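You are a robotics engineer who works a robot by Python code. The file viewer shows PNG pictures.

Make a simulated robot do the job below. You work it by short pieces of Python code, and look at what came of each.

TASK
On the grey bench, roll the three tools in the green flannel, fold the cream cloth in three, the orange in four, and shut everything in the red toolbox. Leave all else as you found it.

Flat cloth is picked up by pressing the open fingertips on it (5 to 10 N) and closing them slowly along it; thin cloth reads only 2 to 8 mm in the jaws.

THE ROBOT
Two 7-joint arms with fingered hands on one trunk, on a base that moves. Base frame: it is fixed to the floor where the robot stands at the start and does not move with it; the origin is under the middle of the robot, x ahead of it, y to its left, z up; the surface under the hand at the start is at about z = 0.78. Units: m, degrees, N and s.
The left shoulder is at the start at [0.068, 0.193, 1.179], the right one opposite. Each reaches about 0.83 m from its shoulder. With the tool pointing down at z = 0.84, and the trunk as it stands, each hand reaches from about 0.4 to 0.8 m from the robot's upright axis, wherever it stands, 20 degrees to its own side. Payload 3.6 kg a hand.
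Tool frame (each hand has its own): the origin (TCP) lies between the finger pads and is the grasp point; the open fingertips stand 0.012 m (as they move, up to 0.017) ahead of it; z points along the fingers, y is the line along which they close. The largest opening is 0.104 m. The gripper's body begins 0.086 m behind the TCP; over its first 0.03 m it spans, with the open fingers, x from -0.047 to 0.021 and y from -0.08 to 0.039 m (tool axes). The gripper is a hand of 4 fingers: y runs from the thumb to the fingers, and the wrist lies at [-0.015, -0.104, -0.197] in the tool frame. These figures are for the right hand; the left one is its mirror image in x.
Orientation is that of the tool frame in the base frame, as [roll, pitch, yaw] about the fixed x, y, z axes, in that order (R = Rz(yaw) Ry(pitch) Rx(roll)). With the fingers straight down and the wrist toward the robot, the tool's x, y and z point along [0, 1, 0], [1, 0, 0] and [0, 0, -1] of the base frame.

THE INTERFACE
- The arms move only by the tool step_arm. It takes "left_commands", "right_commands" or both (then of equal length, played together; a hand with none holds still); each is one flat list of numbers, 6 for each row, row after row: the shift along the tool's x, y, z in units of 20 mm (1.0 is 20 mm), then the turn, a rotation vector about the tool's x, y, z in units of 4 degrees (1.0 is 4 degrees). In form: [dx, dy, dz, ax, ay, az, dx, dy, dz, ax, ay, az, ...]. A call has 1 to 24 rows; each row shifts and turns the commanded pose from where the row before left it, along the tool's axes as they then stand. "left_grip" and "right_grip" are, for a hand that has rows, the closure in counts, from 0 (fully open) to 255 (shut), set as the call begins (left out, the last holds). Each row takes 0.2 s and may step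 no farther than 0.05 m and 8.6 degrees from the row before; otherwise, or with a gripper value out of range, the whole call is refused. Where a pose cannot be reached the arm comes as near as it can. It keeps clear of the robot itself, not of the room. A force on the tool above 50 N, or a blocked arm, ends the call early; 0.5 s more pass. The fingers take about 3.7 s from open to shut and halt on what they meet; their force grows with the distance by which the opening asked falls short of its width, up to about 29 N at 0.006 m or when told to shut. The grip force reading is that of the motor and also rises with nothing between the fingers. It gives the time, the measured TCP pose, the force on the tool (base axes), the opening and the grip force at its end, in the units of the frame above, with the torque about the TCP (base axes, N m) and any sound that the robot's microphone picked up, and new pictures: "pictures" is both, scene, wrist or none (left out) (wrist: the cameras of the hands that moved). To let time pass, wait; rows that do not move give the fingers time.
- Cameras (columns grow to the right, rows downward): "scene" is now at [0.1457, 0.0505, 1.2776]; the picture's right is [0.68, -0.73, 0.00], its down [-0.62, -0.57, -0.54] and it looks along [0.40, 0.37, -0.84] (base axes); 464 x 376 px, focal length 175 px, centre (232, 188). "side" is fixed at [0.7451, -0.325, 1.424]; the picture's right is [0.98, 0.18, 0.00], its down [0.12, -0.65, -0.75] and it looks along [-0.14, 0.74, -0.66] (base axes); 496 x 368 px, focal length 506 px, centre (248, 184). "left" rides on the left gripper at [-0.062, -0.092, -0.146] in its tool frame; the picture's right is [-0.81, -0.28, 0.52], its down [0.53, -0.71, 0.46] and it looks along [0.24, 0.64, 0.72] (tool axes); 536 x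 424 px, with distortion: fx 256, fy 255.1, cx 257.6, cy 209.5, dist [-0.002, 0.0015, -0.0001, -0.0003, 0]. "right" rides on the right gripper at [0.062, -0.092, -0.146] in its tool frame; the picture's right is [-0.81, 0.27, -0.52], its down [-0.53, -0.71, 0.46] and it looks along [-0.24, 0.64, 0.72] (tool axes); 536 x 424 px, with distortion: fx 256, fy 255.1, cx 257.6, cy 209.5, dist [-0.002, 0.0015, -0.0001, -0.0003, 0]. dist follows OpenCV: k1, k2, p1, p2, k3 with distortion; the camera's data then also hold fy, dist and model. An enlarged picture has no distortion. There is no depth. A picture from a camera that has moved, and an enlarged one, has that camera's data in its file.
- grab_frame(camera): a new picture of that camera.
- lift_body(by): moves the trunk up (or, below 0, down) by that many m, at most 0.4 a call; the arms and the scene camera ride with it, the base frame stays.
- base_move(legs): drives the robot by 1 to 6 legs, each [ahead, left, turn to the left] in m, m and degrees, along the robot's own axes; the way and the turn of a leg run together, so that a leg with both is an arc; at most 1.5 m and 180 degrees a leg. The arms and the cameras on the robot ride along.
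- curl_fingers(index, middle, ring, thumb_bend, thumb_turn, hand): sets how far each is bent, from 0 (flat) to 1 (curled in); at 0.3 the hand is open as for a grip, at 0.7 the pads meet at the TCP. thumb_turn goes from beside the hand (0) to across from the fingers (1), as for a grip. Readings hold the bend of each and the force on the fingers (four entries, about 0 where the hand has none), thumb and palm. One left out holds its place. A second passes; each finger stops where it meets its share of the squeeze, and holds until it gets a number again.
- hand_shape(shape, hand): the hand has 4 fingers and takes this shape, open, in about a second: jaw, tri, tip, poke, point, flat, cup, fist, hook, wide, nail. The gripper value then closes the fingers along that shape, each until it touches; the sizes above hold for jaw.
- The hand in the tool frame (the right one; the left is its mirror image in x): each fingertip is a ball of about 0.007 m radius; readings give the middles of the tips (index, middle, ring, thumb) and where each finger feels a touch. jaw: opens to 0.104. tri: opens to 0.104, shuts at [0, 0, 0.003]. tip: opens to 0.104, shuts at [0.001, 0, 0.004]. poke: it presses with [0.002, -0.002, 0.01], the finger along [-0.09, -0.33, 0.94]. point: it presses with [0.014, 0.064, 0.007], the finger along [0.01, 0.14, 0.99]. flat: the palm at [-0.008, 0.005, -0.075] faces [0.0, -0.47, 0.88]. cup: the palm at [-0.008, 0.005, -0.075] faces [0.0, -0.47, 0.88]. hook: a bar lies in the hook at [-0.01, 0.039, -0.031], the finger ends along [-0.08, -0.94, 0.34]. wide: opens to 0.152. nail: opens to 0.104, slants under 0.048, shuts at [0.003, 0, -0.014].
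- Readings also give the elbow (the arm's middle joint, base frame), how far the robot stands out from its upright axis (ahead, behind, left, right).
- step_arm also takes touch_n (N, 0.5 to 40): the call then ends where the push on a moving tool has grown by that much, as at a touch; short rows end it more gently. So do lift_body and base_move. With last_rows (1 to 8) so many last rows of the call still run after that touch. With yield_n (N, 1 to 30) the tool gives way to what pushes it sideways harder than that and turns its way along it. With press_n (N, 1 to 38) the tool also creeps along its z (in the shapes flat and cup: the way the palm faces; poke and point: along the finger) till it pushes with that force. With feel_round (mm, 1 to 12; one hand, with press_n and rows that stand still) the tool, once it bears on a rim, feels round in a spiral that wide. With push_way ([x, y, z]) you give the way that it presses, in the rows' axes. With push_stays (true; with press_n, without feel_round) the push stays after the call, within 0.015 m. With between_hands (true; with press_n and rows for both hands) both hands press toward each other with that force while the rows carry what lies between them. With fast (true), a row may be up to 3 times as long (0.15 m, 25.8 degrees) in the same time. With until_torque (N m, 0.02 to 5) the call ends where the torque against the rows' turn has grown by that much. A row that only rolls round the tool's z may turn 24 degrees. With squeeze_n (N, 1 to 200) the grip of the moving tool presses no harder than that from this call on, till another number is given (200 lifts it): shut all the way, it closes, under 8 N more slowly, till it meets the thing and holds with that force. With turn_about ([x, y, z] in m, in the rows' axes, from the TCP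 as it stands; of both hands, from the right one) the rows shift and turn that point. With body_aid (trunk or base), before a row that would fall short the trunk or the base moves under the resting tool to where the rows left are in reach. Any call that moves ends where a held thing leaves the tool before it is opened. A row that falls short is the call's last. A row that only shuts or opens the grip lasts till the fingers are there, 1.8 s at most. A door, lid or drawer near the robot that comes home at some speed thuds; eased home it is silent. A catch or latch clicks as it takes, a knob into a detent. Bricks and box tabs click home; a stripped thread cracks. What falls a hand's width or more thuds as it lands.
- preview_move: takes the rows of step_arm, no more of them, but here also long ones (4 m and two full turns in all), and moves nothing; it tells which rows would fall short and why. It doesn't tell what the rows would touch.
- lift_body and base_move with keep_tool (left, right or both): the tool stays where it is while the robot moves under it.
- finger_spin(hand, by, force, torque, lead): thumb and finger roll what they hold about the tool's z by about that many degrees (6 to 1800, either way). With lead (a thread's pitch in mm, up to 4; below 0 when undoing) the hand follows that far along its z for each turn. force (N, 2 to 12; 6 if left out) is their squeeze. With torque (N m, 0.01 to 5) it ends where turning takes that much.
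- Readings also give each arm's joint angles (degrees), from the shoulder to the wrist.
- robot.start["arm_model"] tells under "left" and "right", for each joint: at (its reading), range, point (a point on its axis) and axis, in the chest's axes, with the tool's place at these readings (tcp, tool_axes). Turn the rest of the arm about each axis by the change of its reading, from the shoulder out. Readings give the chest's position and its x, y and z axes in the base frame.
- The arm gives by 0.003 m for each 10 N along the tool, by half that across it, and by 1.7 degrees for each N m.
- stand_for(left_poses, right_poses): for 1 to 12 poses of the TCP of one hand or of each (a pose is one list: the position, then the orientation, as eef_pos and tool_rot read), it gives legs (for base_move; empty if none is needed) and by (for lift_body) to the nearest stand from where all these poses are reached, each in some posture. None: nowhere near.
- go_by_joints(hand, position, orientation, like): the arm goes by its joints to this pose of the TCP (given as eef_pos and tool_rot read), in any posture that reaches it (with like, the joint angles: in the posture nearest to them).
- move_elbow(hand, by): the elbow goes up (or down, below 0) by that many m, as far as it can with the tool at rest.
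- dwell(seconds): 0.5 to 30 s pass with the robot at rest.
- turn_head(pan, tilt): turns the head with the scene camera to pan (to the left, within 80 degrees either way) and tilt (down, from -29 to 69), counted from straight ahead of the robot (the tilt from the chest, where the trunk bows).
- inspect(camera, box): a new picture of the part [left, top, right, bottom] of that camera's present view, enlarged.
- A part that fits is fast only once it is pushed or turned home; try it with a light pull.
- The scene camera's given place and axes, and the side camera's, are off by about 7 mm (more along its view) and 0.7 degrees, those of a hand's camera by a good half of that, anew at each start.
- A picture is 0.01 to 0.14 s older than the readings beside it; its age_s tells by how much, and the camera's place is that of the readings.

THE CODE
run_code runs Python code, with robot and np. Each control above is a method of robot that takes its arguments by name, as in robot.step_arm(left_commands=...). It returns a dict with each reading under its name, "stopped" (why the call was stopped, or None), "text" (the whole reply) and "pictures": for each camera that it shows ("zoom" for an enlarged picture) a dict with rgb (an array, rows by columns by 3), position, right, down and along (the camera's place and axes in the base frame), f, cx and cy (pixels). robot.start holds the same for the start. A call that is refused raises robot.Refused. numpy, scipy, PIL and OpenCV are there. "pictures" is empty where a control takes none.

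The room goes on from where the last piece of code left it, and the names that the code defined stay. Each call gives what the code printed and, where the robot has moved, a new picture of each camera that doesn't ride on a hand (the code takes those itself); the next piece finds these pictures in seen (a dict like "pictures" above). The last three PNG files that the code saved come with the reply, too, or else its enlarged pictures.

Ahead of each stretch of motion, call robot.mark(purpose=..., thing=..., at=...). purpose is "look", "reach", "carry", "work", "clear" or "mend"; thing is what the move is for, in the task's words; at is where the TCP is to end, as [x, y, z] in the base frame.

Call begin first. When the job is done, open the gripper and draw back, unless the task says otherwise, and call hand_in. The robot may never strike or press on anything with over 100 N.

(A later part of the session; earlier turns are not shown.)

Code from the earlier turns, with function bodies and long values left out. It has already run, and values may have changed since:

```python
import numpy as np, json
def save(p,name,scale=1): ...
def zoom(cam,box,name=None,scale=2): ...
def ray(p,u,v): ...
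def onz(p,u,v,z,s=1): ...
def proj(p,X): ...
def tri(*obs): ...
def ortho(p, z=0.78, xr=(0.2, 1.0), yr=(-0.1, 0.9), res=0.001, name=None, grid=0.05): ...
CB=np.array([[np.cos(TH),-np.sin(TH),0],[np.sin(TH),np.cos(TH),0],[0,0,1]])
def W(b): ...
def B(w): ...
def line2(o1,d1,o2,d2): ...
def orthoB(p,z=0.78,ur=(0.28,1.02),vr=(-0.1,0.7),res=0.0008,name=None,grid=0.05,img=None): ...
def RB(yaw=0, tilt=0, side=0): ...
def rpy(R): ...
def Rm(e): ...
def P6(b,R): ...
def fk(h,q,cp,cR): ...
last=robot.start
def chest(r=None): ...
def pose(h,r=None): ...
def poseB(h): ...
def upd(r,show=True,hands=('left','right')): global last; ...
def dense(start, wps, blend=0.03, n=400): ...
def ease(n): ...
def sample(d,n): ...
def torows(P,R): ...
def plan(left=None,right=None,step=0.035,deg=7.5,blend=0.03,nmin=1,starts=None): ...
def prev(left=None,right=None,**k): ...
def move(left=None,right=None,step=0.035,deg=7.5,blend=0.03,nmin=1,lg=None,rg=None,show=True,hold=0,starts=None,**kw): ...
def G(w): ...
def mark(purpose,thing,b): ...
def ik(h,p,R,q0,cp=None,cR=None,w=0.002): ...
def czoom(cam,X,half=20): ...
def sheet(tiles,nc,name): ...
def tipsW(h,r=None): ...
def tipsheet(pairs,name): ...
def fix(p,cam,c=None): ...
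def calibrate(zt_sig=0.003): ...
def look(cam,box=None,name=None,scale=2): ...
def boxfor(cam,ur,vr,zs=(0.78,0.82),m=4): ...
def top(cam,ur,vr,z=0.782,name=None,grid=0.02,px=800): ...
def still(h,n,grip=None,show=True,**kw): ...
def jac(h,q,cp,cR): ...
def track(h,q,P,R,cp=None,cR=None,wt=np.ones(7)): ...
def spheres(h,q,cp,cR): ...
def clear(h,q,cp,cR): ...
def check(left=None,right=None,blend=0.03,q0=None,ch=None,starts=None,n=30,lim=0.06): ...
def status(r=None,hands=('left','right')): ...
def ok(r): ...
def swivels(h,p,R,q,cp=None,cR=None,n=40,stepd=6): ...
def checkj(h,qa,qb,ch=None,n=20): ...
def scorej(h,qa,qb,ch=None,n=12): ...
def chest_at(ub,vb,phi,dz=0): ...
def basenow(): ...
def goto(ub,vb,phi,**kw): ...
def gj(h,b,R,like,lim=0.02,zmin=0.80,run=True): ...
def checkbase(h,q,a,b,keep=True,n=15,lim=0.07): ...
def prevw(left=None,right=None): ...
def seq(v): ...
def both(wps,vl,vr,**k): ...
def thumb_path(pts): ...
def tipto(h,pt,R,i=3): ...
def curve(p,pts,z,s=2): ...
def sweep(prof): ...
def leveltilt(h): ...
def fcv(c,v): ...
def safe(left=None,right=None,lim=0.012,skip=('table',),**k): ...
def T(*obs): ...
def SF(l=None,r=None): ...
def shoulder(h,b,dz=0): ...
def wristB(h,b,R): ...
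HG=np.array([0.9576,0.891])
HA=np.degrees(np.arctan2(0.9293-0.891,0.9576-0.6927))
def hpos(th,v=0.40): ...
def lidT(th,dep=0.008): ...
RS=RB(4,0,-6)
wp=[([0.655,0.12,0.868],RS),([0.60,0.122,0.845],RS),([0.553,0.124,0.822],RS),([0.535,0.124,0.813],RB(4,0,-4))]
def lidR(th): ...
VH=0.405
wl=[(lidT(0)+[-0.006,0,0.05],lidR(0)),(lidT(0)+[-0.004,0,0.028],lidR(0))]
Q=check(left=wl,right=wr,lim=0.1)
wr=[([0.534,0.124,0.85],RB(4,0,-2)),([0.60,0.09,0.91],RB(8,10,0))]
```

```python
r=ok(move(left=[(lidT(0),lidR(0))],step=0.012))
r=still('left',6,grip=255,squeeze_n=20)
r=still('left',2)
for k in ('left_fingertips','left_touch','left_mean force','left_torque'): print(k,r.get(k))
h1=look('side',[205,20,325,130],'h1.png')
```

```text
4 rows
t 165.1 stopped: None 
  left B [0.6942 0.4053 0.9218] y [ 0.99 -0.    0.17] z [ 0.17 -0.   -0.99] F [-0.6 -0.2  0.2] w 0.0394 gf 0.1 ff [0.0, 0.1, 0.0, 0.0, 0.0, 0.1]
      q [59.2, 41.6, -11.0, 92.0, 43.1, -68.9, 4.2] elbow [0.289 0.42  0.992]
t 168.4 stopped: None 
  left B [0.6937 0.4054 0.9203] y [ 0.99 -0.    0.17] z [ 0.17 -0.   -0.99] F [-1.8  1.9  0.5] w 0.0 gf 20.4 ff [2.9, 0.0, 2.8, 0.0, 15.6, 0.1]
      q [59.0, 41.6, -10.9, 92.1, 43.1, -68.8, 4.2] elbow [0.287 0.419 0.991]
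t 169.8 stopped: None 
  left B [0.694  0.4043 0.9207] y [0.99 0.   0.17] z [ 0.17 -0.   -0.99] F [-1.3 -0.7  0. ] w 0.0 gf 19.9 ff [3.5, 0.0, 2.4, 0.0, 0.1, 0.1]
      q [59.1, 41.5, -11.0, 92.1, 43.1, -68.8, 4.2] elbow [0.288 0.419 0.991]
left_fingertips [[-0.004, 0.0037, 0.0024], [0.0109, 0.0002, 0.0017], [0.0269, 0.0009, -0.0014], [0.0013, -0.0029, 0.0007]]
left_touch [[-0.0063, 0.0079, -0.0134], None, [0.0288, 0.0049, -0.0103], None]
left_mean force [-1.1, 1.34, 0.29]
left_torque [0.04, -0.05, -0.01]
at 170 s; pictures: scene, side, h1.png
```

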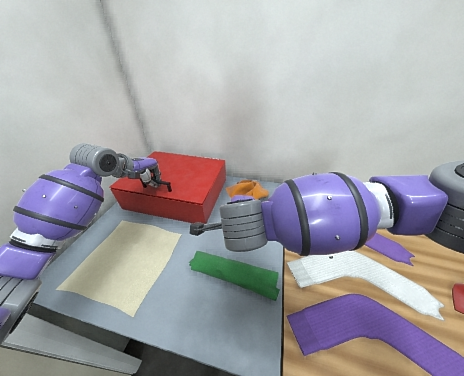

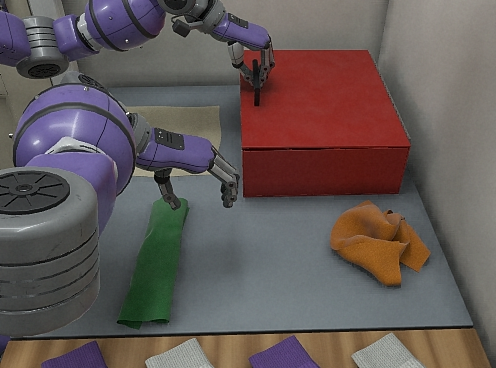

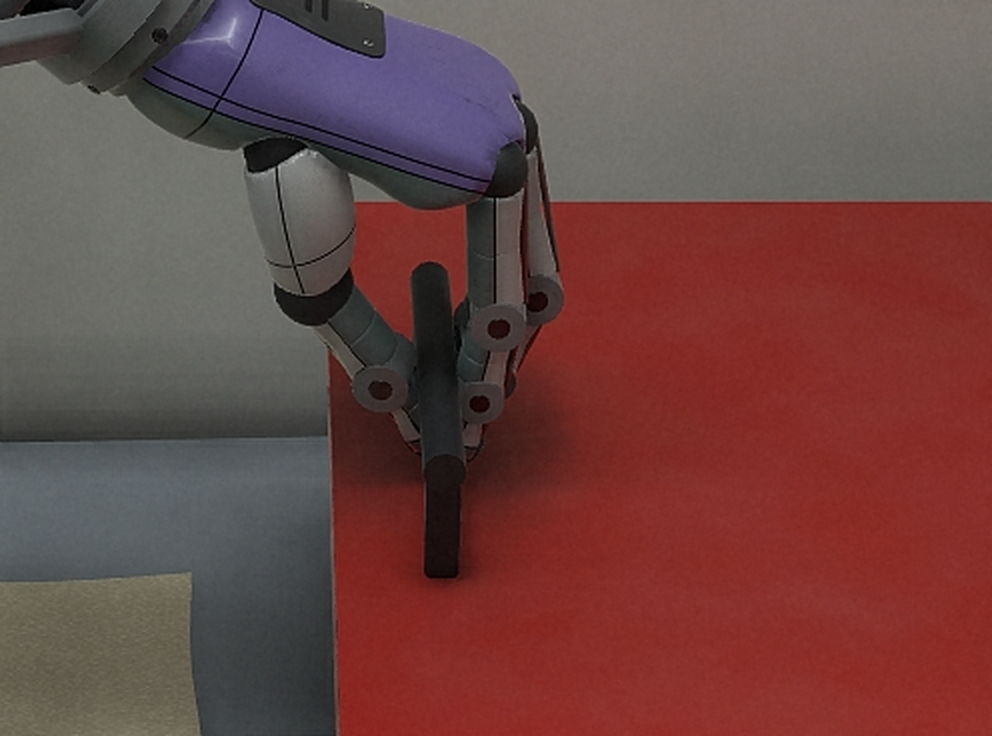

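```python
def lidT(th,dep=0.015): return hpos(th,VH)+dep*(CB.T@lidR(th))[:,2]
def Ftan(r,th,h='left'):
    F=CB.T@np.array(r.get(h+'_mean force',r[h+'_contact_force'])); a=np.radians(th+HA)
    print('th',th,'F',F.round(2),'tangential (opening +)',round(F[0]*np.sin(a)+F[2]*np.cos(a),2),'radial out',round(-F[0]*np.cos(a)+F[2]*np.sin(a),2))
mark('work','red toolbox lid',lidT(50))
r=safe(left=[(lidT(t),lidR(t)) for t in np.arange(4,25,2.0)],step=0.014,blend=0.002,hold=2)
Ftan(r,24)
for k in ('left_fingertips','left_touch','left_torque'): print(k,r.get(k))
h1=look('side',[200,0,420,200],'h1.png')
```

```text
13 rows
t 172.9 stopped: None 
  left B [0.7344 0.4059 1.0206] y [ 0.98 -0.    0.22] z [ 0.22  0.   -0.98] F [-1.4  1.3 -3.4] w 0.0 gf 20.0 ff [4.4, 0.1, 1.4, 0.0, 0.2, 0.0]
      q [76.3, 39.2, -14.1, 85.4, 43.7, -76.5, 2.8] elbow [0.344 0.415 1.037]
th 24 F [-1.    1.66 -3.33] tangential (opening +) -3.35 radial out -0.93
left_fingertips [[-0.0078, 0.0037, 0.0038], [0.0105, -0.0005, 0.0009], [0.0265, 0.0003, -0.0013], [0.0006, -0.0022, 0.0011]]
left_touch [[-0.0088, 0.0081, -0.0149], None, [0.0283, 0.006, -0.0131], None]
left_torque [0.0, -0.07, -0.01]
at 173 s; pictures: scene, side, h1.png
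```

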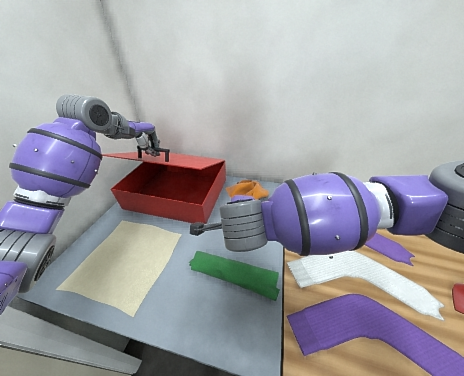

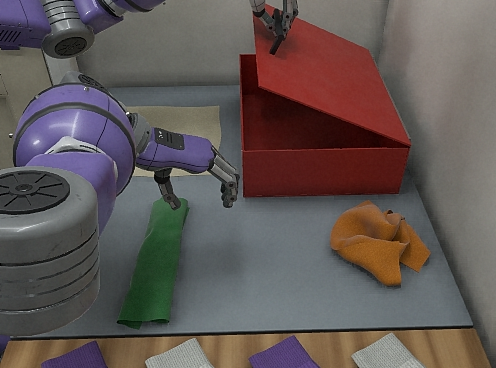

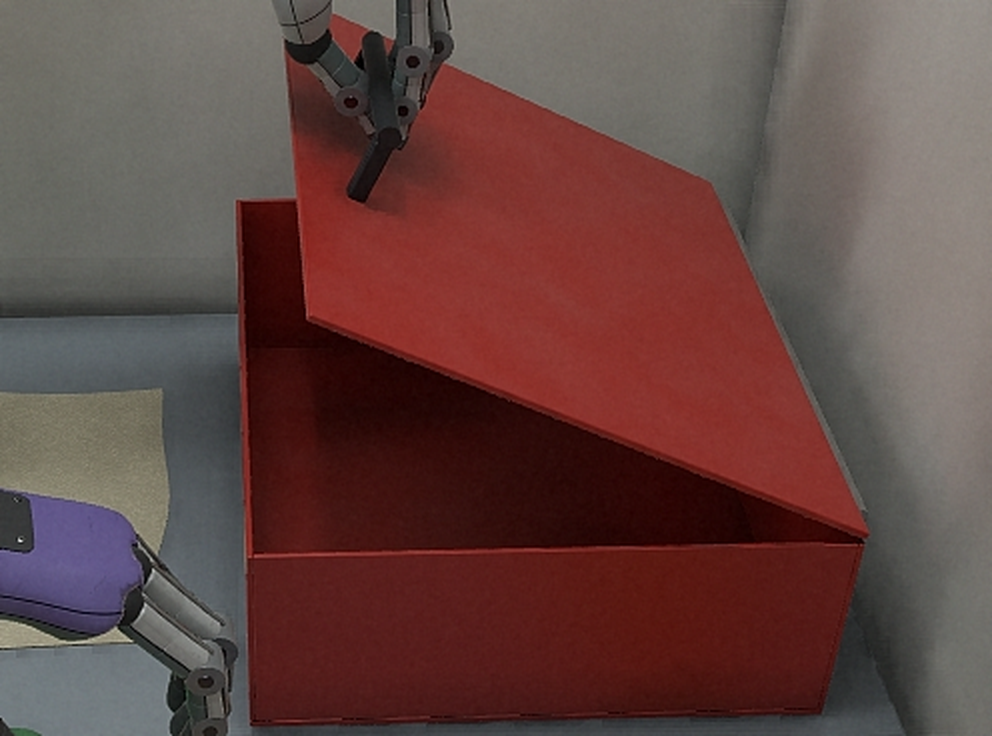

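```python
def lidR(th): return RB(0,np.interp(th,[0,50,60],[10,15,16]),0)
wl=[(lidT(t),lidR(t)) for t in np.arange(26,53,2.0)]
check(left=wl,blend=0.002)
prev(left=wl,step=0.014,blend=0.002)
```

```text
left end q [103.  27. -21.  51.  40. -71.  -8.] elbow [0.426 0.365 1.136] margins [ 67.  50. 126.  49. 120.  38. 164.] {}
13 rows: every row is in reach
left fingertips at the last pose, as now bent (base frame): [[0.737, 0.555, 1.106], [0.73, 0.571, 1.107], [0.725, 0.588, 1.11], [0.73, 0.561, 1.107]]
at 173 s; pictures: scene, side
```

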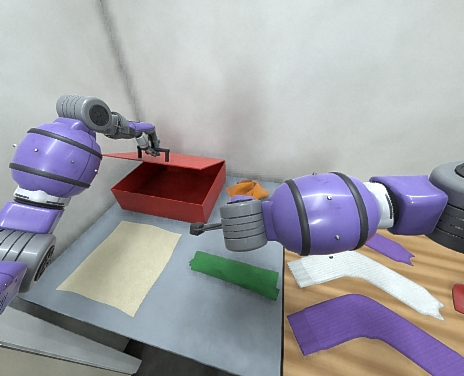

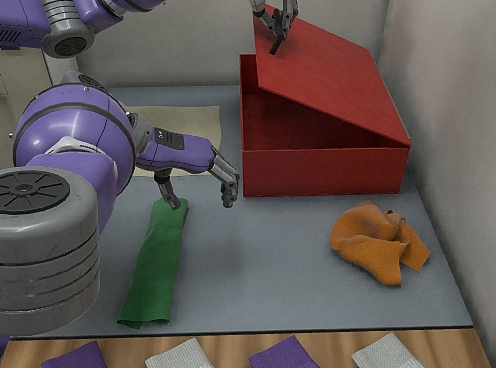

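```python
wl=[(lidT(t),lidR(t)) for t in np.arange(26,61,2.0)]
check(left=wl,blend=0.002)
pv=prev(left=wl,step=0.016,blend=0.002)
if 'every row' in pv['text']:
    r=safe(left=wl,step=0.016,blend=0.002,hold=2)
    Ftan(r,60)
    for k in ('left_fingertips','left_touch','left_torque'): print(k,r.get(k))
    h1=look('scene',[80,60,280,230],'h1.png')
```

```text
left end q [116.  20. -22.  26.  39. -62. -17.] elbow [0.446 0.332 1.198] margins [ 54.  43. 125.  24. 120.  38. 155.] {}
14 rows: every row is in reach
left fingertips at the last pose, as now bent (base frame): [[0.771, 0.562, 1.122], [0.763, 0.578, 1.123], [0.759, 0.595, 1.126], [0.764, 0.568, 1.124]]
16 rows
t 176.2 stopped: None 
  left B [0.8624 0.405  1.1245] y [0.96 0.   0.27] z [ 0.27 -0.01 -0.96] F [-0.7  1.7 -6.8] w 0.0 gf 19.8 ff [3.5, 0.0, 2.9, 0.0, 0.1, 0.0]
      q [116.1, 20.4, -21.9, 26.2, 39.1, -62.1, -16.8] elbow [0.446 0.332 1.198]
th 60 F [-0.55  1.7  -6.65] tangential (opening +) -2.98 radial out -5.97
left_fingertips [[-0.0034, 0.0054, 0.0037], [0.011, 0.0, 0.0015], [0.0281, 0.0001, 0.0005], [0.0002, -0.001, 0.0006]]
left_touch [[-0.0044, 0.0089, -0.0149], None, [0.03, 0.008, -0.014], None]
left_torque [-0.05, -0.06, -0.05]
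at 176 s; pictures: scene, side, h1.png
```

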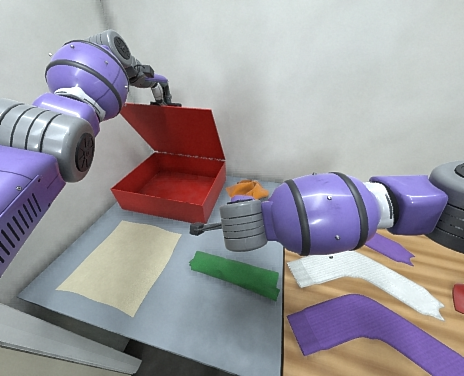

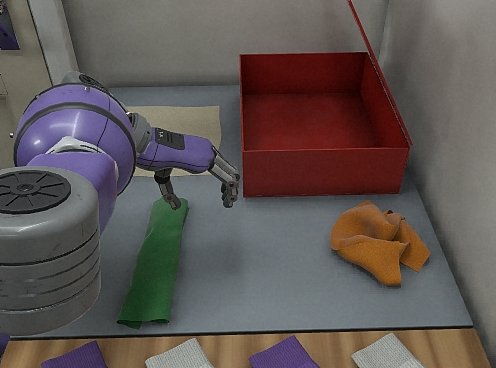

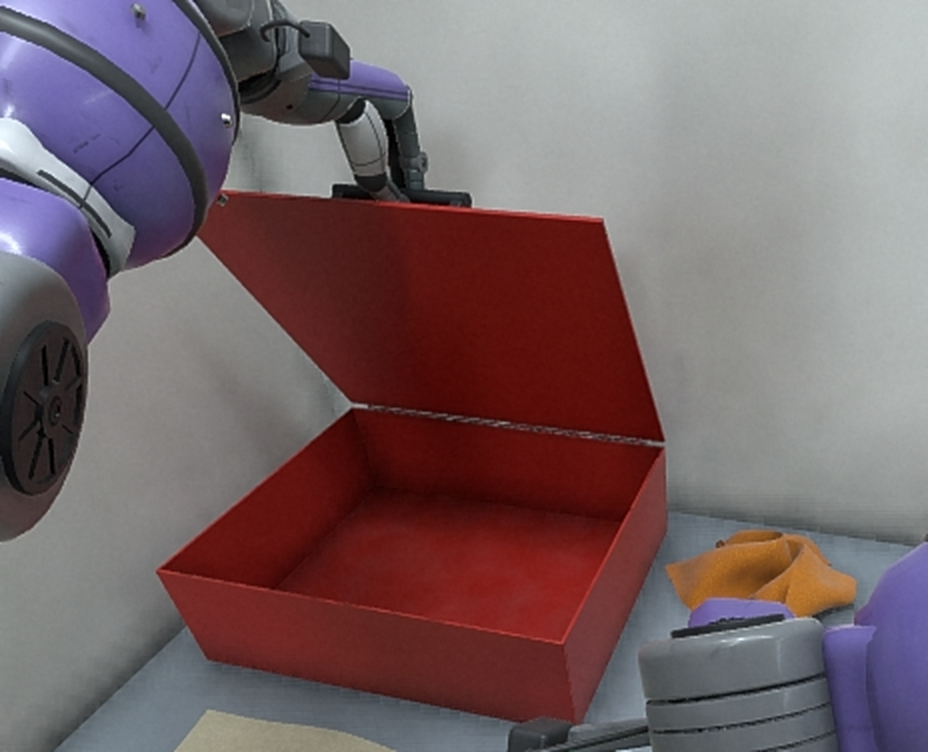

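```python
p_,R_=poseB('left')[0],pose('left')[1]
r=move(left=[(p_+[0.002,0,-0.003],R_)],nmin=2,hold=4,lg=G(0.02))
Ftan(r,60)
for k in ('left_fingertips','left_touch','left_torque'): print(k,r.get(k))
h2=look('left',[150,190,380,380],'h2.png')
h1=look('side',[330,0,430,160],'h1.png')
```

```text
6 rows
t 178.2 stopped: None 
  left B [0.8642 0.4041 1.122 ] y [0.96 0.   0.27] z [ 0.27 -0.   -0.96] F [-0.7  0.1  0.3] w 0.0199 gf 0.1 ff [0.0, 0.0, 0.0, 0.0, 0.2, 0.0]
      q [116.7, 19.8, -21.9, 24.2, 39.0, -60.9, -17.5] elbow [0.448 0.329 1.201]
th 60 F [-0.84 -0.03  0.  ] tangential (opening +) -0.78 radial out 0.31
left_fingertips [[-0.0058, 0.018, 0.0042], [0.0109, 0.0166, 0.0045], [0.0278, 0.0183, -0.0001], [0.0001, -0.0181, 0.0024]]
left_touch None
left_torque [0.0, -0.05, -0.01]
at 178 s; pictures: scene, side, h2.png, h1.png
```

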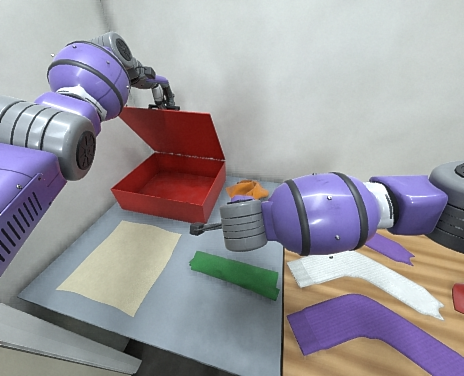

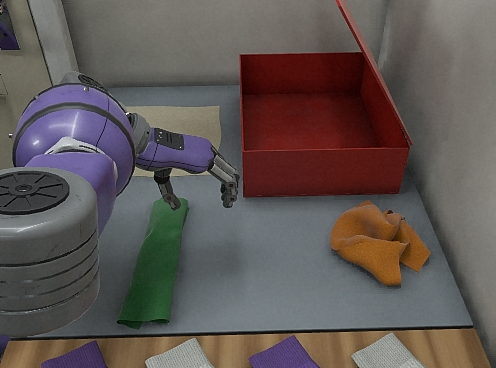

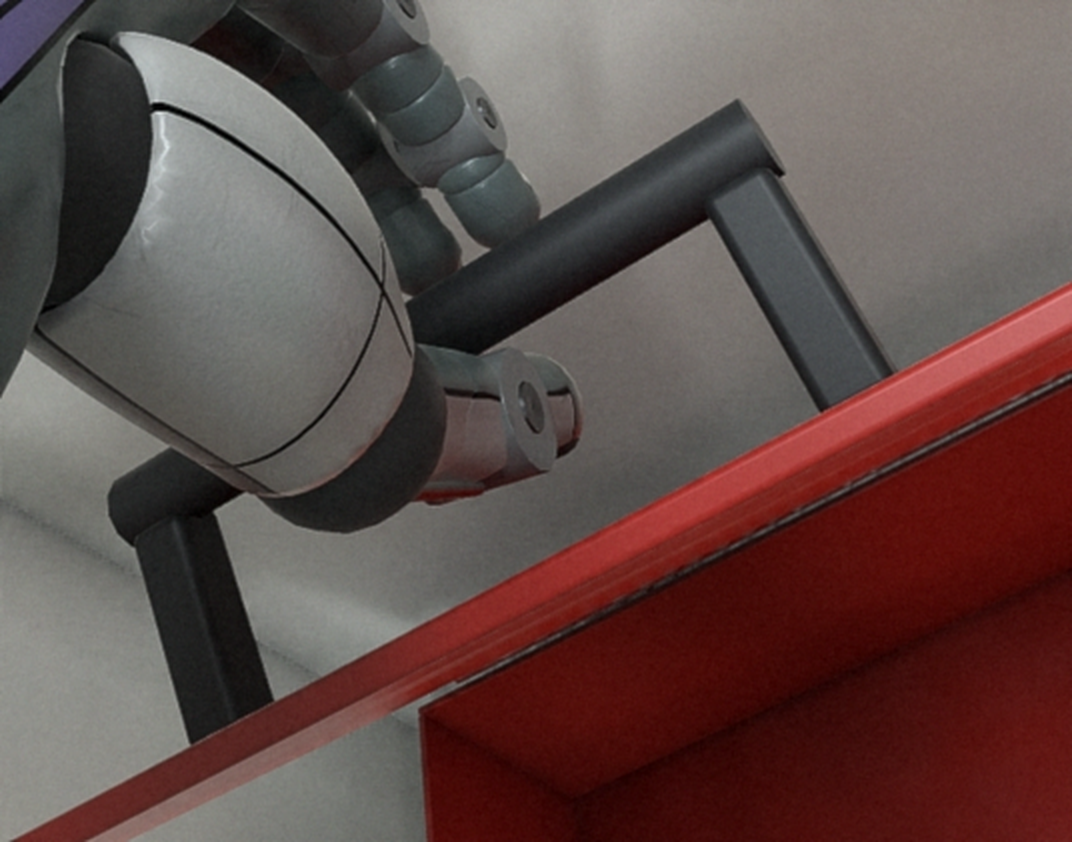

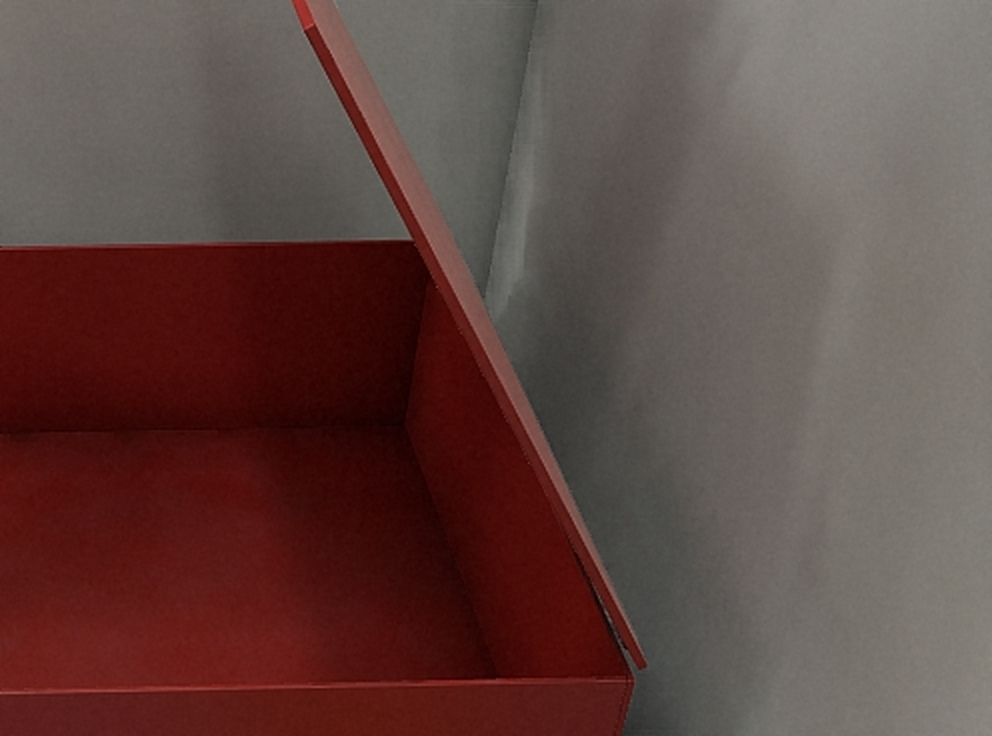

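```python
def onv(p,u,v,vv,s=2):
    o,d=ray(p,u/s,v/s); o,d=B(o),CB.T@d; return o+d*(vv-o[1])/d[1]
e=onv(h2,762,137,0.351); print('bar',e.round(4),'radius',np.hypot(e[0]-HG[0],e[2]-HG[1]),'angle',np.degrees(np.arctan2(e[2]-HG[1],HG[0]-e[0]))-HA)
pp,RR=pose('left'); print('in tool',(RR.T@(W([e[0],0.404,e[2]])-pp)).round(4))
c=onv(h1,308,27,0.227); print('lid corner',c.round(4),np.degrees(np.arctan2(c[2]-HG[1],HG[0]-c[0])))
print(r['text'][:900])
```

```text
bar [0.8356 0.351  1.1482] radius 0.2846478173531027 angle 56.397989048936694
in tool [-0.0001 -0.0203 -0.033 ]
lid corner [0.8023 0.227  1.1407] 58.11635715790541
t: 178.2
left_eef_pos: [0.7663, 0.5683, 1.122]
left_tool_rot: [164.1, 0.1, 101.6]
left_contact_force: [-0.7, 0.0, 0.3]
left_mean force: [-0.82, -0.2, 0.0]
left_torque: [0.0, -0.05, -0.01]
left_width: 0.0199
left_finger_force: 0.1
left_shape: jaw
left_bend: [0.63, 0.62, 0.62, 0.63, 1.0]
left_finger forces: [0.0, 0.0, 0.0, 0.0, 0.2, 0.0]
left_fingertips: [[-0.0058, 0.018, 0.0042], [0.0109, 0.0166, 0.0045], [0.0278, 0.0183, -0.0001], [0.0001, -0.0181, 0.0024]]
left_joint angles: [116.7, 19.8, -21.9, 24.2, 39.0, -60.9, -17.5]
left_elbow: [0.373, 0.412, 1.201]
right_eef_pos: [0.5702, 0.208, 0.9097]
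right_tool_rot: [170.2, 0.1, 109.4]
right_contact_force: [0.0, 0.2, 0.3]
right_mean force: [-0.06, 0.32, 0.3]
right_torque: [-0.04, 0.04, -0.02]
right_width: 0.0601
right_finger_force: 0.1
right_shape: jaw
right_bend: [0.47, 0.47, 0.47, 0.47, 1.0]
right_finger forces: [0.0, 0.1, 0.0, 0.0, 0.0, 0.1]
at 178 s; pictures: none, as the robot has not moved
```

```python
def lidangle(name='h1.png'):
    p=look('side',[310,0,410,160],name); im=p['rgb'].astype(int); red=(im[...,0]>im[...,1]*1.8)&(im[...,0]>50)
    out=[]
    for row in (30,45,60):
        xs=np.where(red[row])[0]
        if len(xs): c=onv(p,xs.min(),row,0.227,1); out.append(round(float(np.degrees(np.arctan2(c[2]-HG[1],HG[0]-c[0]))),2))
    return out
print(lidangle())
r=still('left',5,grip=G(0.032))
print(lidangle()); Ftan(r,58)
for k in ('left_fingertips','left_touch','left_torque'): print(k,r.get(k))
```

```text
[57.85, 57.86, 57.87]
t 179.6 stopped: None 
  left B [0.8643 0.4042 1.1223] y [0.96 0.   0.27] z [ 0.27 -0.   -0.96] F [-0.8 -0.3  0.1] w 0.0316 gf 0.0 ff [0.0, 0.1, 0.0, 0.0, 0.2, 0.0]
      q [116.7, 19.8, -21.9, 24.2, 39.0, -60.9, -17.5] elbow [0.448 0.329 1.202]
[56.61, 56.67, 56.61]
th 58 F [-0.69 -0.09  0.14] tangential (opening +) -0.58 radial out 0.41
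left_fingertips [[-0.0057, 0.023, 0.0046], [0.0112, 0.0225, 0.0044], [0.0286, 0.0237, -0.0003], [-0.0004, -0.0239, 0.0034]]
left_touch None
left_torque [0.05, -0.06, 0.03]
at 180 s; pictures: scene, side, h1.png
```

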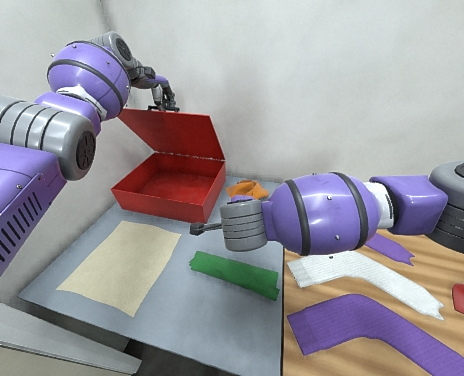

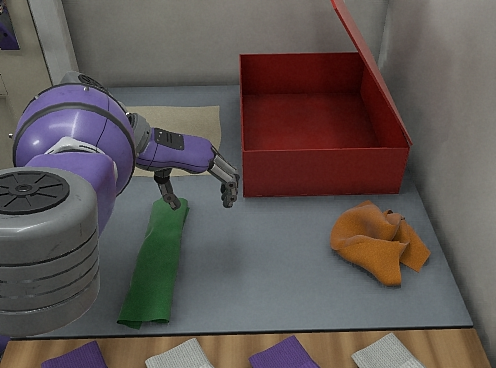

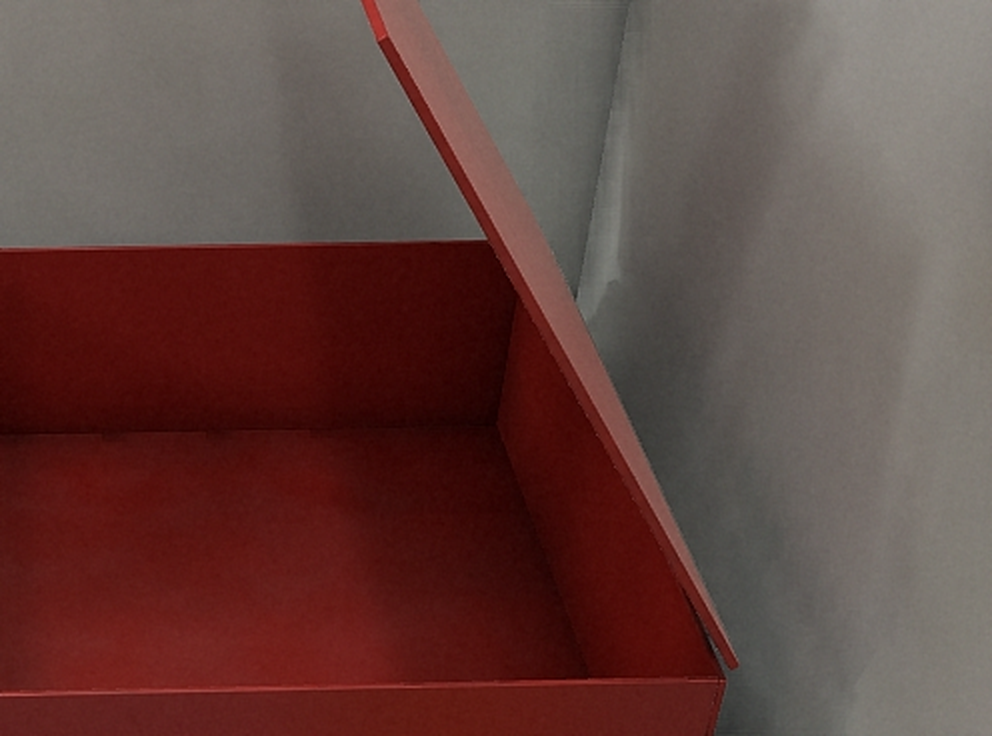

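```python
SC=(0.115,0.11,-14)
a=basenow()
ql=checkbase('left',last['left_joint angles'],a,SC,keep=True,lim=0.1)
qr=checkbase('right',last['right_joint angles'],a,SC,keep=False,lim=0.1)
pT,_=poseB('left'); off=pT-hpos(56.6,pT[1]); print('TCP minus bar',off.round(4))
def thR(th): return RB(0,np.interp(th,[56,76],[16,12]),0)
wl=[(hpos(t,pT[1])+off,thR(t)) for t in np.arange(58,75,2.0)]
Q=check(left=wl,q0={'left':ql},ch=chest_at(*SC),blend=0.002,lim=0.1)
```

```text
left after base: q [ 91.  45. -14.  73.  36. -80.   8.] tcp [0.871 0.4   1.125] elbow [0.49  0.438 1.107] {}
right after base: q [ 113.   19. -104.  116. -147.   87.  -76.] tcp [0.602 0.023 0.912] elbow [ 0.412 -0.239  1.152] {}
TCP minus bar [ 0.0206  0.     -0.0109]
left end q [122.  31. -23.  20.  30. -64. -10.] elbow [0.527 0.362 1.229] margins [ 48.  54. 124.  18. 128.  35. 162.] {'wallB': (0.034, 'knuck', 29)}
at 180 s; pictures: none, as the robot has not moved
```

```python
mark('work','red toolbox lid',hpos(73,0.404)+[0.012,0,-0.013])
r=goto(*SC,keep_tool='left')
print(lidangle())
```

```text
t 183.6 stopped: None 
  left B [0.8628 0.4079 1.122 ] y [0.96 0.   0.28] z [ 0.28  0.   -0.96] F [-1.8 -0.   0.1] w 0.0296 gf 0.0 ff [0.1, 0.1, 0.1, 0.0, 1.2, 0.1]
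      q [91.0, 44.8, -13.2, 73.5, 35.4, -80.2, 7.5] elbow [0.482 0.442 1.103]
  right B [0.596  0.0289 0.9101] y [ 0.96 -0.2   0.17] z [ 0.17 -0.04 -0.99] F [0.  0.1 0. ] w 0.0601 gf 0.1 ff [0.0, 0.0, 0.0, 0.0, 0.0, 0.0]
      q [113.4, 19.0, -103.7, 116.5, -146.6, 87.4, -76.5] elbow [ 0.408 -0.235  1.15 ]
base [  0.112   0.113 -13.8  ]
[56.21, 56.14, 56.17]
at 184 s; pictures: scene, side, h1.png
```

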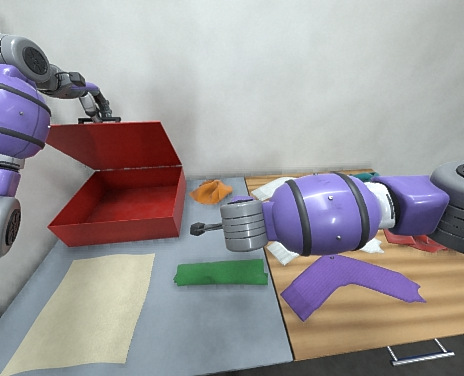

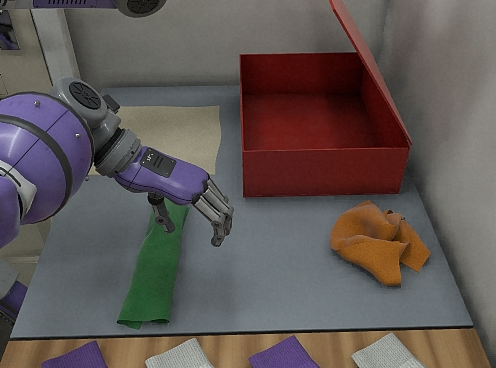

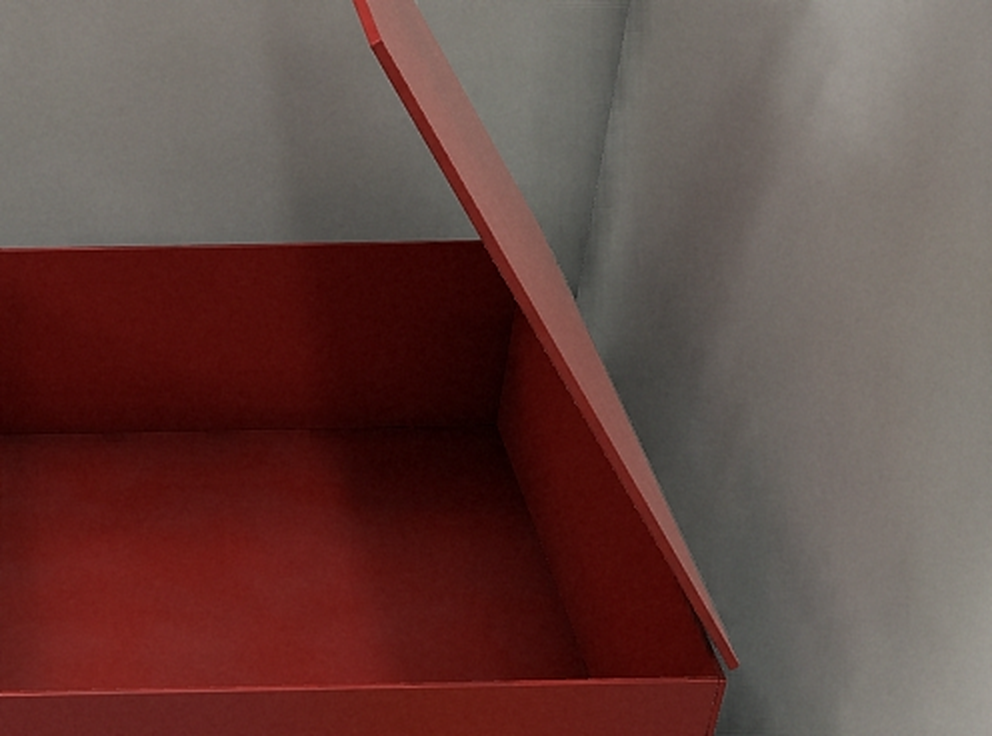

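```python
off=np.array([0.012,0,-0.0095])
wl=[(hpos(t,0.406)+off,thR(t)) for t in np.arange(59,75.1,2.0)]
check(left=wl,blend=0.002)
pv=prev(left=wl,step=0.012,blend=0.002)
if 'every row' in pv['text']:
    r=safe(left=wl,step=0.012,blend=0.002,hold=2,lg=G(0.018))
    Ftan(r,75)
    for k in ('left_fingertips','left_touch','left_torque'): print(k,r.get(k))
    h2=look('left',[150,190,380,380],'h2.png')
    def lidangle(name='h1.png'):
        p=look('side',[330,0,440,160],name); im=p['rgb'].astype(int); red=(im[...,0]>im[...,1]*1.6)&(im[...,0]>45)
        out=[]
        for row in (20,40,60):
            xs=np.where(red[row])[0]
            if len(xs): out.append([round(float(np.degrees(np.arctan2(c[2]-HG[1],HG[0]-c[0]))),2) for c in (onv(p,xs.min(),row,0.227,1),onv(p,xs.max(),row,0.227,1))])
        return out
    print(lidangle())
```

```text
left end q [130.  27. -23.   6.  29. -58. -14.] elbow [0.516 0.349 1.264] margins [ 39.  50. 124.   2. 129.  34. 157.] {'wallB': (0.04, 'knuck', 28)}
10 rows: every row is in reach
left fingertips at the last pose, as now bent (base frame): [[0.862, 0.584, 1.148], [0.859, 0.6, 1.148], [0.856, 0.617, 1.152], [0.816, 0.58, 1.138]]
12 rows
t 186.1 stopped: None 
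  left B [0.9359 0.4065 1.1466] y [ 0.98 -0.    0.21] z [ 0.21  0.   -0.98] F [-1.7  0.3 -1.9] w 0.0183 gf 0.0 ff [0.1, 0.0, 0.0, 0.0, 2.6, 0.0]
      q [130.0, 27.3, -21.5, 4.7, 27.4, -57.6, -14.9] elbow [0.516 0.349 1.266]
th 75 F [-1.85  0.53 -2.23] tangential (opening +) -2.1 radial out -2.0
left_fingertips [[-0.0053, 0.0162, 0.0042], [0.0113, 0.0155, 0.0043], [0.0277, 0.017, 0.0006], [0.0001, -0.0165, 0.0026]]
left_touch [None, None, None, [0.0001, -0.0147, -0.0101]]
left_torque [0.0, -0.06, -0.02]
[[67.86, 75.29], [67.22, 75.39], [62.93, 75.35]]
at 186 s; pictures: scene, side, h2.png, h1.png
```

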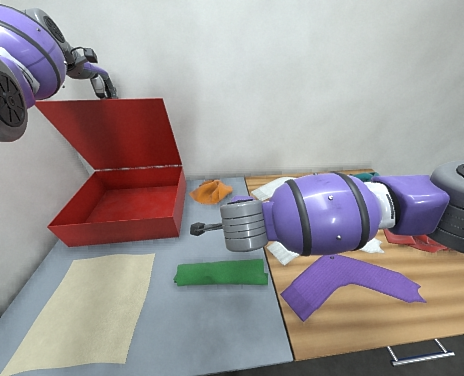

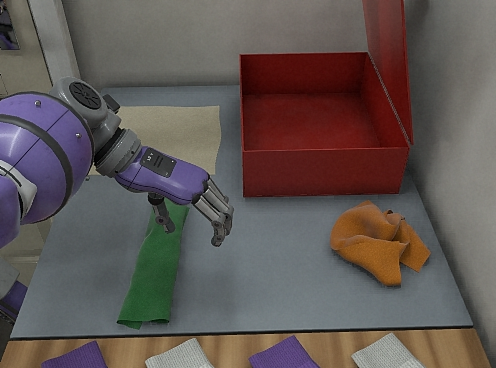

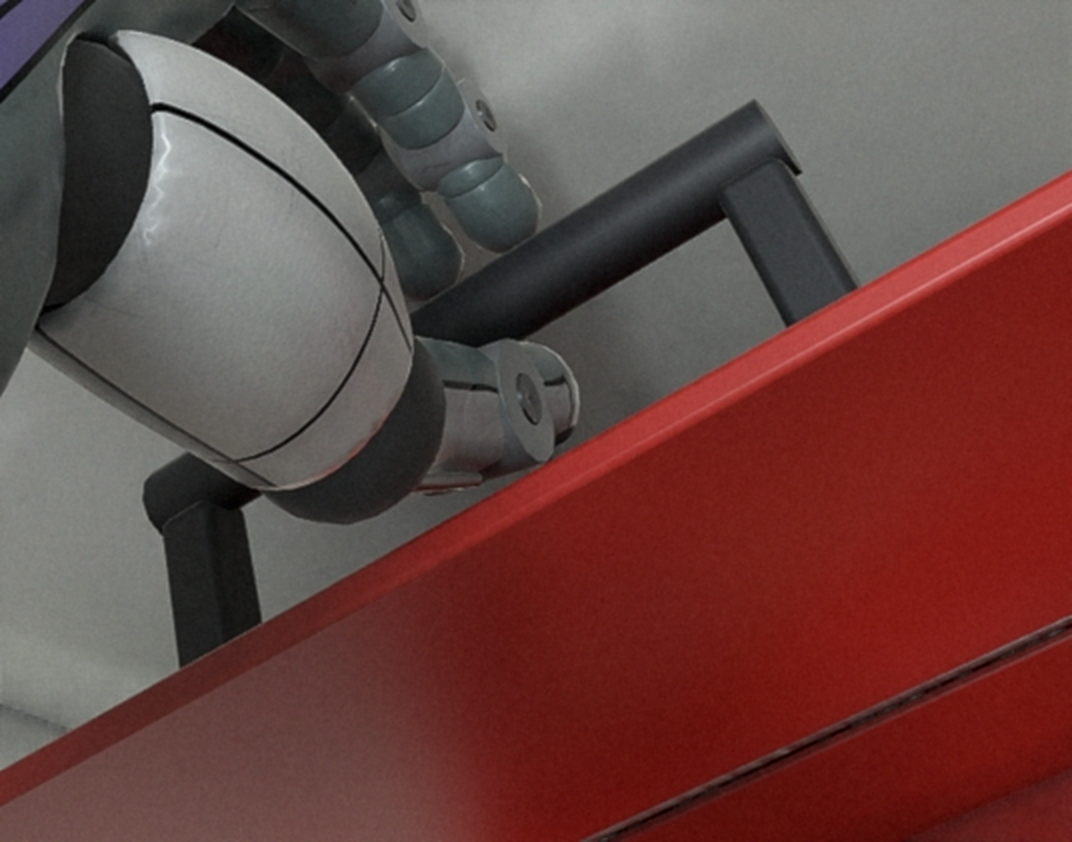

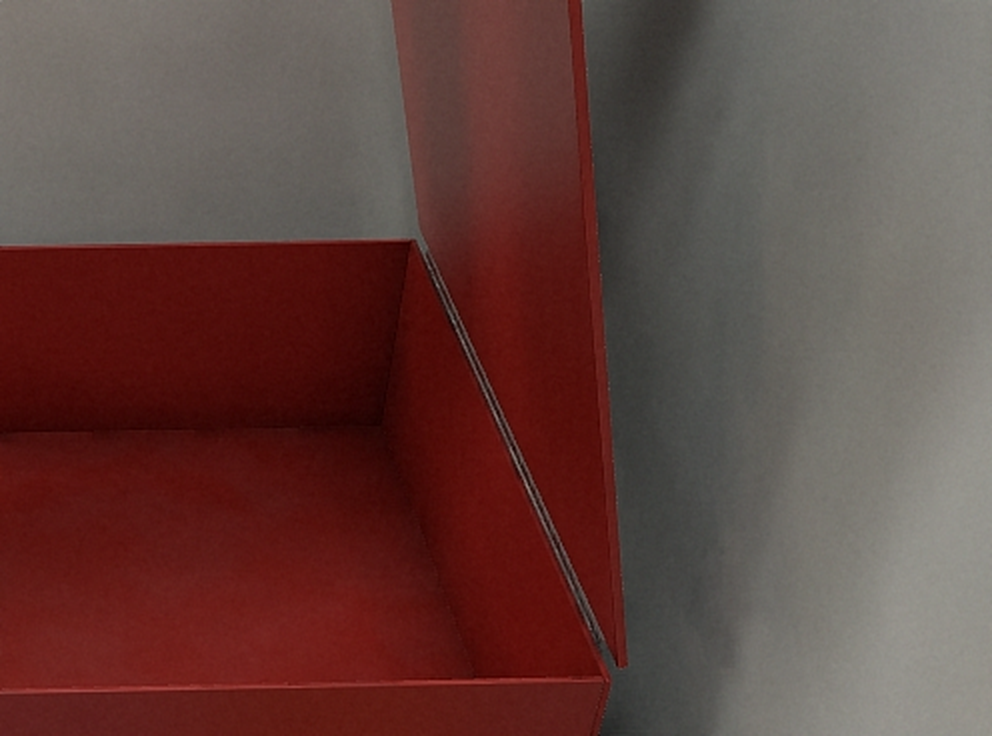

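```python
mark('clear','red toolbox lid',[0.92,0.406,1.20])
p_=poseB('left')[0]
r=move(left=[(p_+[-0.0065,0,0.001],RB(0,13))],nmin=2,hold=5)
Ftan(r,75); print(r.get('left_touch')); print(lidangle())
```

```text
7 rows
t 188.0 stopped: None 
  left B [0.9291 0.4053 1.148 ] y [ 0.98 -0.    0.22] z [ 0.22 -0.   -0.98] F [-0.8  0.2  0.4] w 0.0168 gf 0.1 ff [0.0, 0.0, 0.0, 0.0, 0.0, 0.0]
      q [117.6, 32.7, -21.4, 29.8, 30.2, -68.5, -6.9] elbow [0.52  0.375 1.207]
th 75 F [-0.12  0.    0.39] tangential (opening +) -0.07 radial out 0.4
None
[[67.5, 74.89], [66.71, 74.97], [65.96, 74.89]]
at 188 s; pictures: scene, side, h1.png
```

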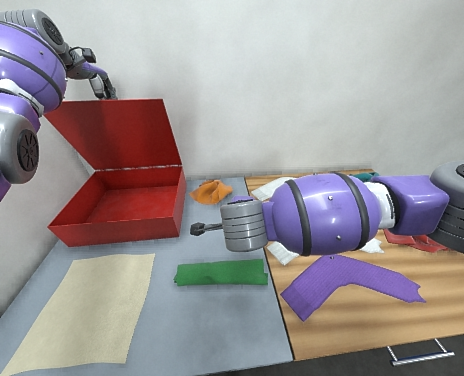

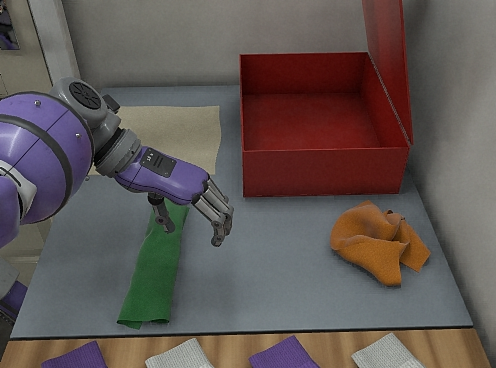

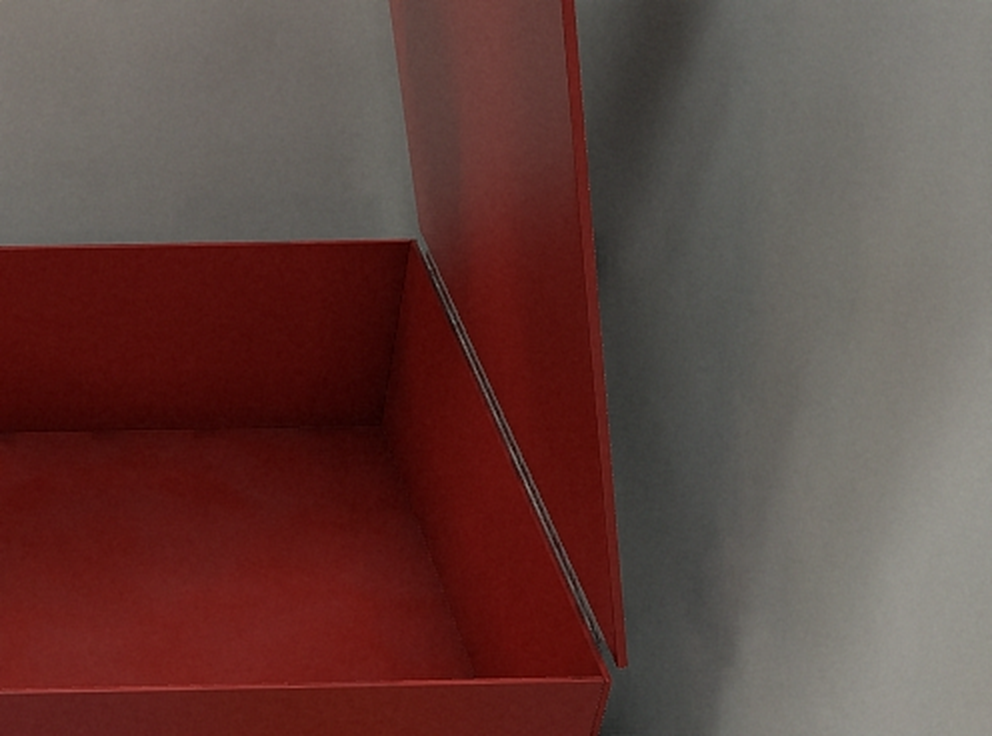

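```python
def lidangle(name=None):
    p=look('side',[370,0,430,45],name); im=p['rgb'].astype(float); d=im[...,0]-im[...,1]; out=[]
    for row in range(5,120,5):
        v=d[row]; xs=np.where(v>22)[0]
        if len(xs):
            x=xs.max(); fr=np.clip(v[x-1:x+4]/np.median(v[x-6:x-1]),0,1).sum(); c=onv(p,x-1+fr,row,0.227,1); out.append(np.degrees(np.arctan2(c[2]-HG[1],HG[0]-c[0])))
    return round(float(np.median(out)),3)
a1=lidangle(); r=upd(robot.dwell(seconds=3),False); print(a1,lidangle(),r['t'],r.get('left_touch'))
```

```text
75.001 75.001 191.0 None
at 191 s; pictures: scene, side, 557_zoom.png, 559_zoom.png
```

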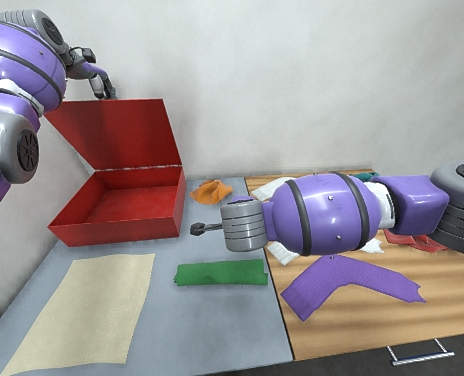

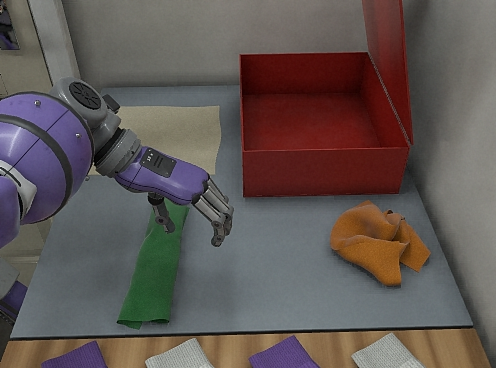

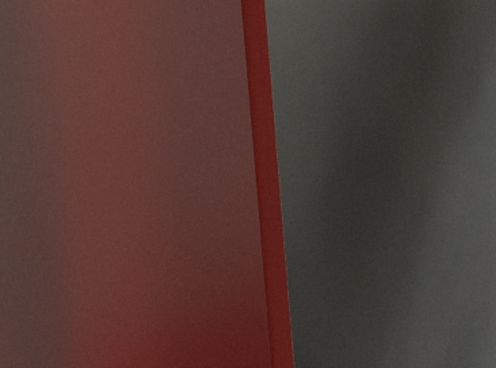

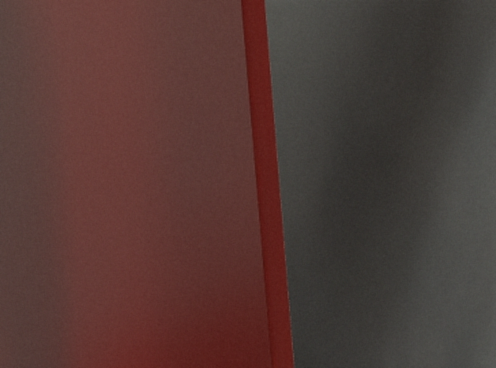

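```python
top('scene',(0.44,0.64),(-0.08,0.26),0.79,'a_top.png')
RL=RB(-2,0)
wl=[([0.928,0.405,1.172],RB(0,15)),([0.918,0.405,1.205],RB(0,22)),([0.84,0.39,1.21],RB(0,22)),([0.66,0.25,1.06],RB(-2,10)),([0.545,0.115,0.88],RL),([0.528,0.103,0.83],RL)]
wr=[([0.56,-0.1,0.93],RB(-14,10)),([0.55,-0.2,0.95],RB(-14,10))]
Q=check(left=wl,right=wr,blend=0.015,lim=0.1)
pv=prev(left=wl,right=wr,blend=0.015)
Q2=check(left=[([0.528,0.103,0.794],RL),([0.54,0.11,0.97],RL),([0.78,0.41,0.98],RB(0,8)),([0.84,0.41,0.865],RB(0,8)),([0.725,0.41,0.805],RB(0,-16))],q0=Q,lim=0.1)
```

```text
left end q [  46.   28.  -49.  132.   -0. -105.   64.] elbow [0.361 0.381 0.915] margins [ 52.  51.  98.   6. 127.   1. 108.] {'frame': (0.094, 'upper', 15), 'wallB': (0.047, 'knuck', 0), 'table': (0.083, 'upper', 30)}
right end q [ 123.   65. -108.  131. -144.   66.  -97.] elbow [ 0.222 -0.391  1.185] margins [47. 42. 39. 12. 16. 28. 75.] {}
24 rows: every row is in reach
left fingertips at the last pose, as now bent (base frame): [[0.516, 0.201, 0.826], [0.513, 0.218, 0.825], [0.511, 0.235, 0.829], [0.482, 0.202, 0.826]]
right fingertips at the last pose, as now bent (base frame): [[0.616, -0.082, 0.952], [0.616, -0.099, 0.953], [0.614, -0.115, 0.956], [0.542, -0.085, 0.94]]
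left end q [ 53.  44.  -9.  78.  40. -81.  12.] elbow [0.394 0.463 0.987] margins [107.  44.  97.   5. 124. -14. 107.] {'door': (0.099, 'upper', 18), 'frame': (0.048, 'upper', 18), 'box': (-0.024, 'hand', 30), 'table': (0.069, 'knuck', 30)}
at 191 s; pictures: scene, side, a_top.png
```

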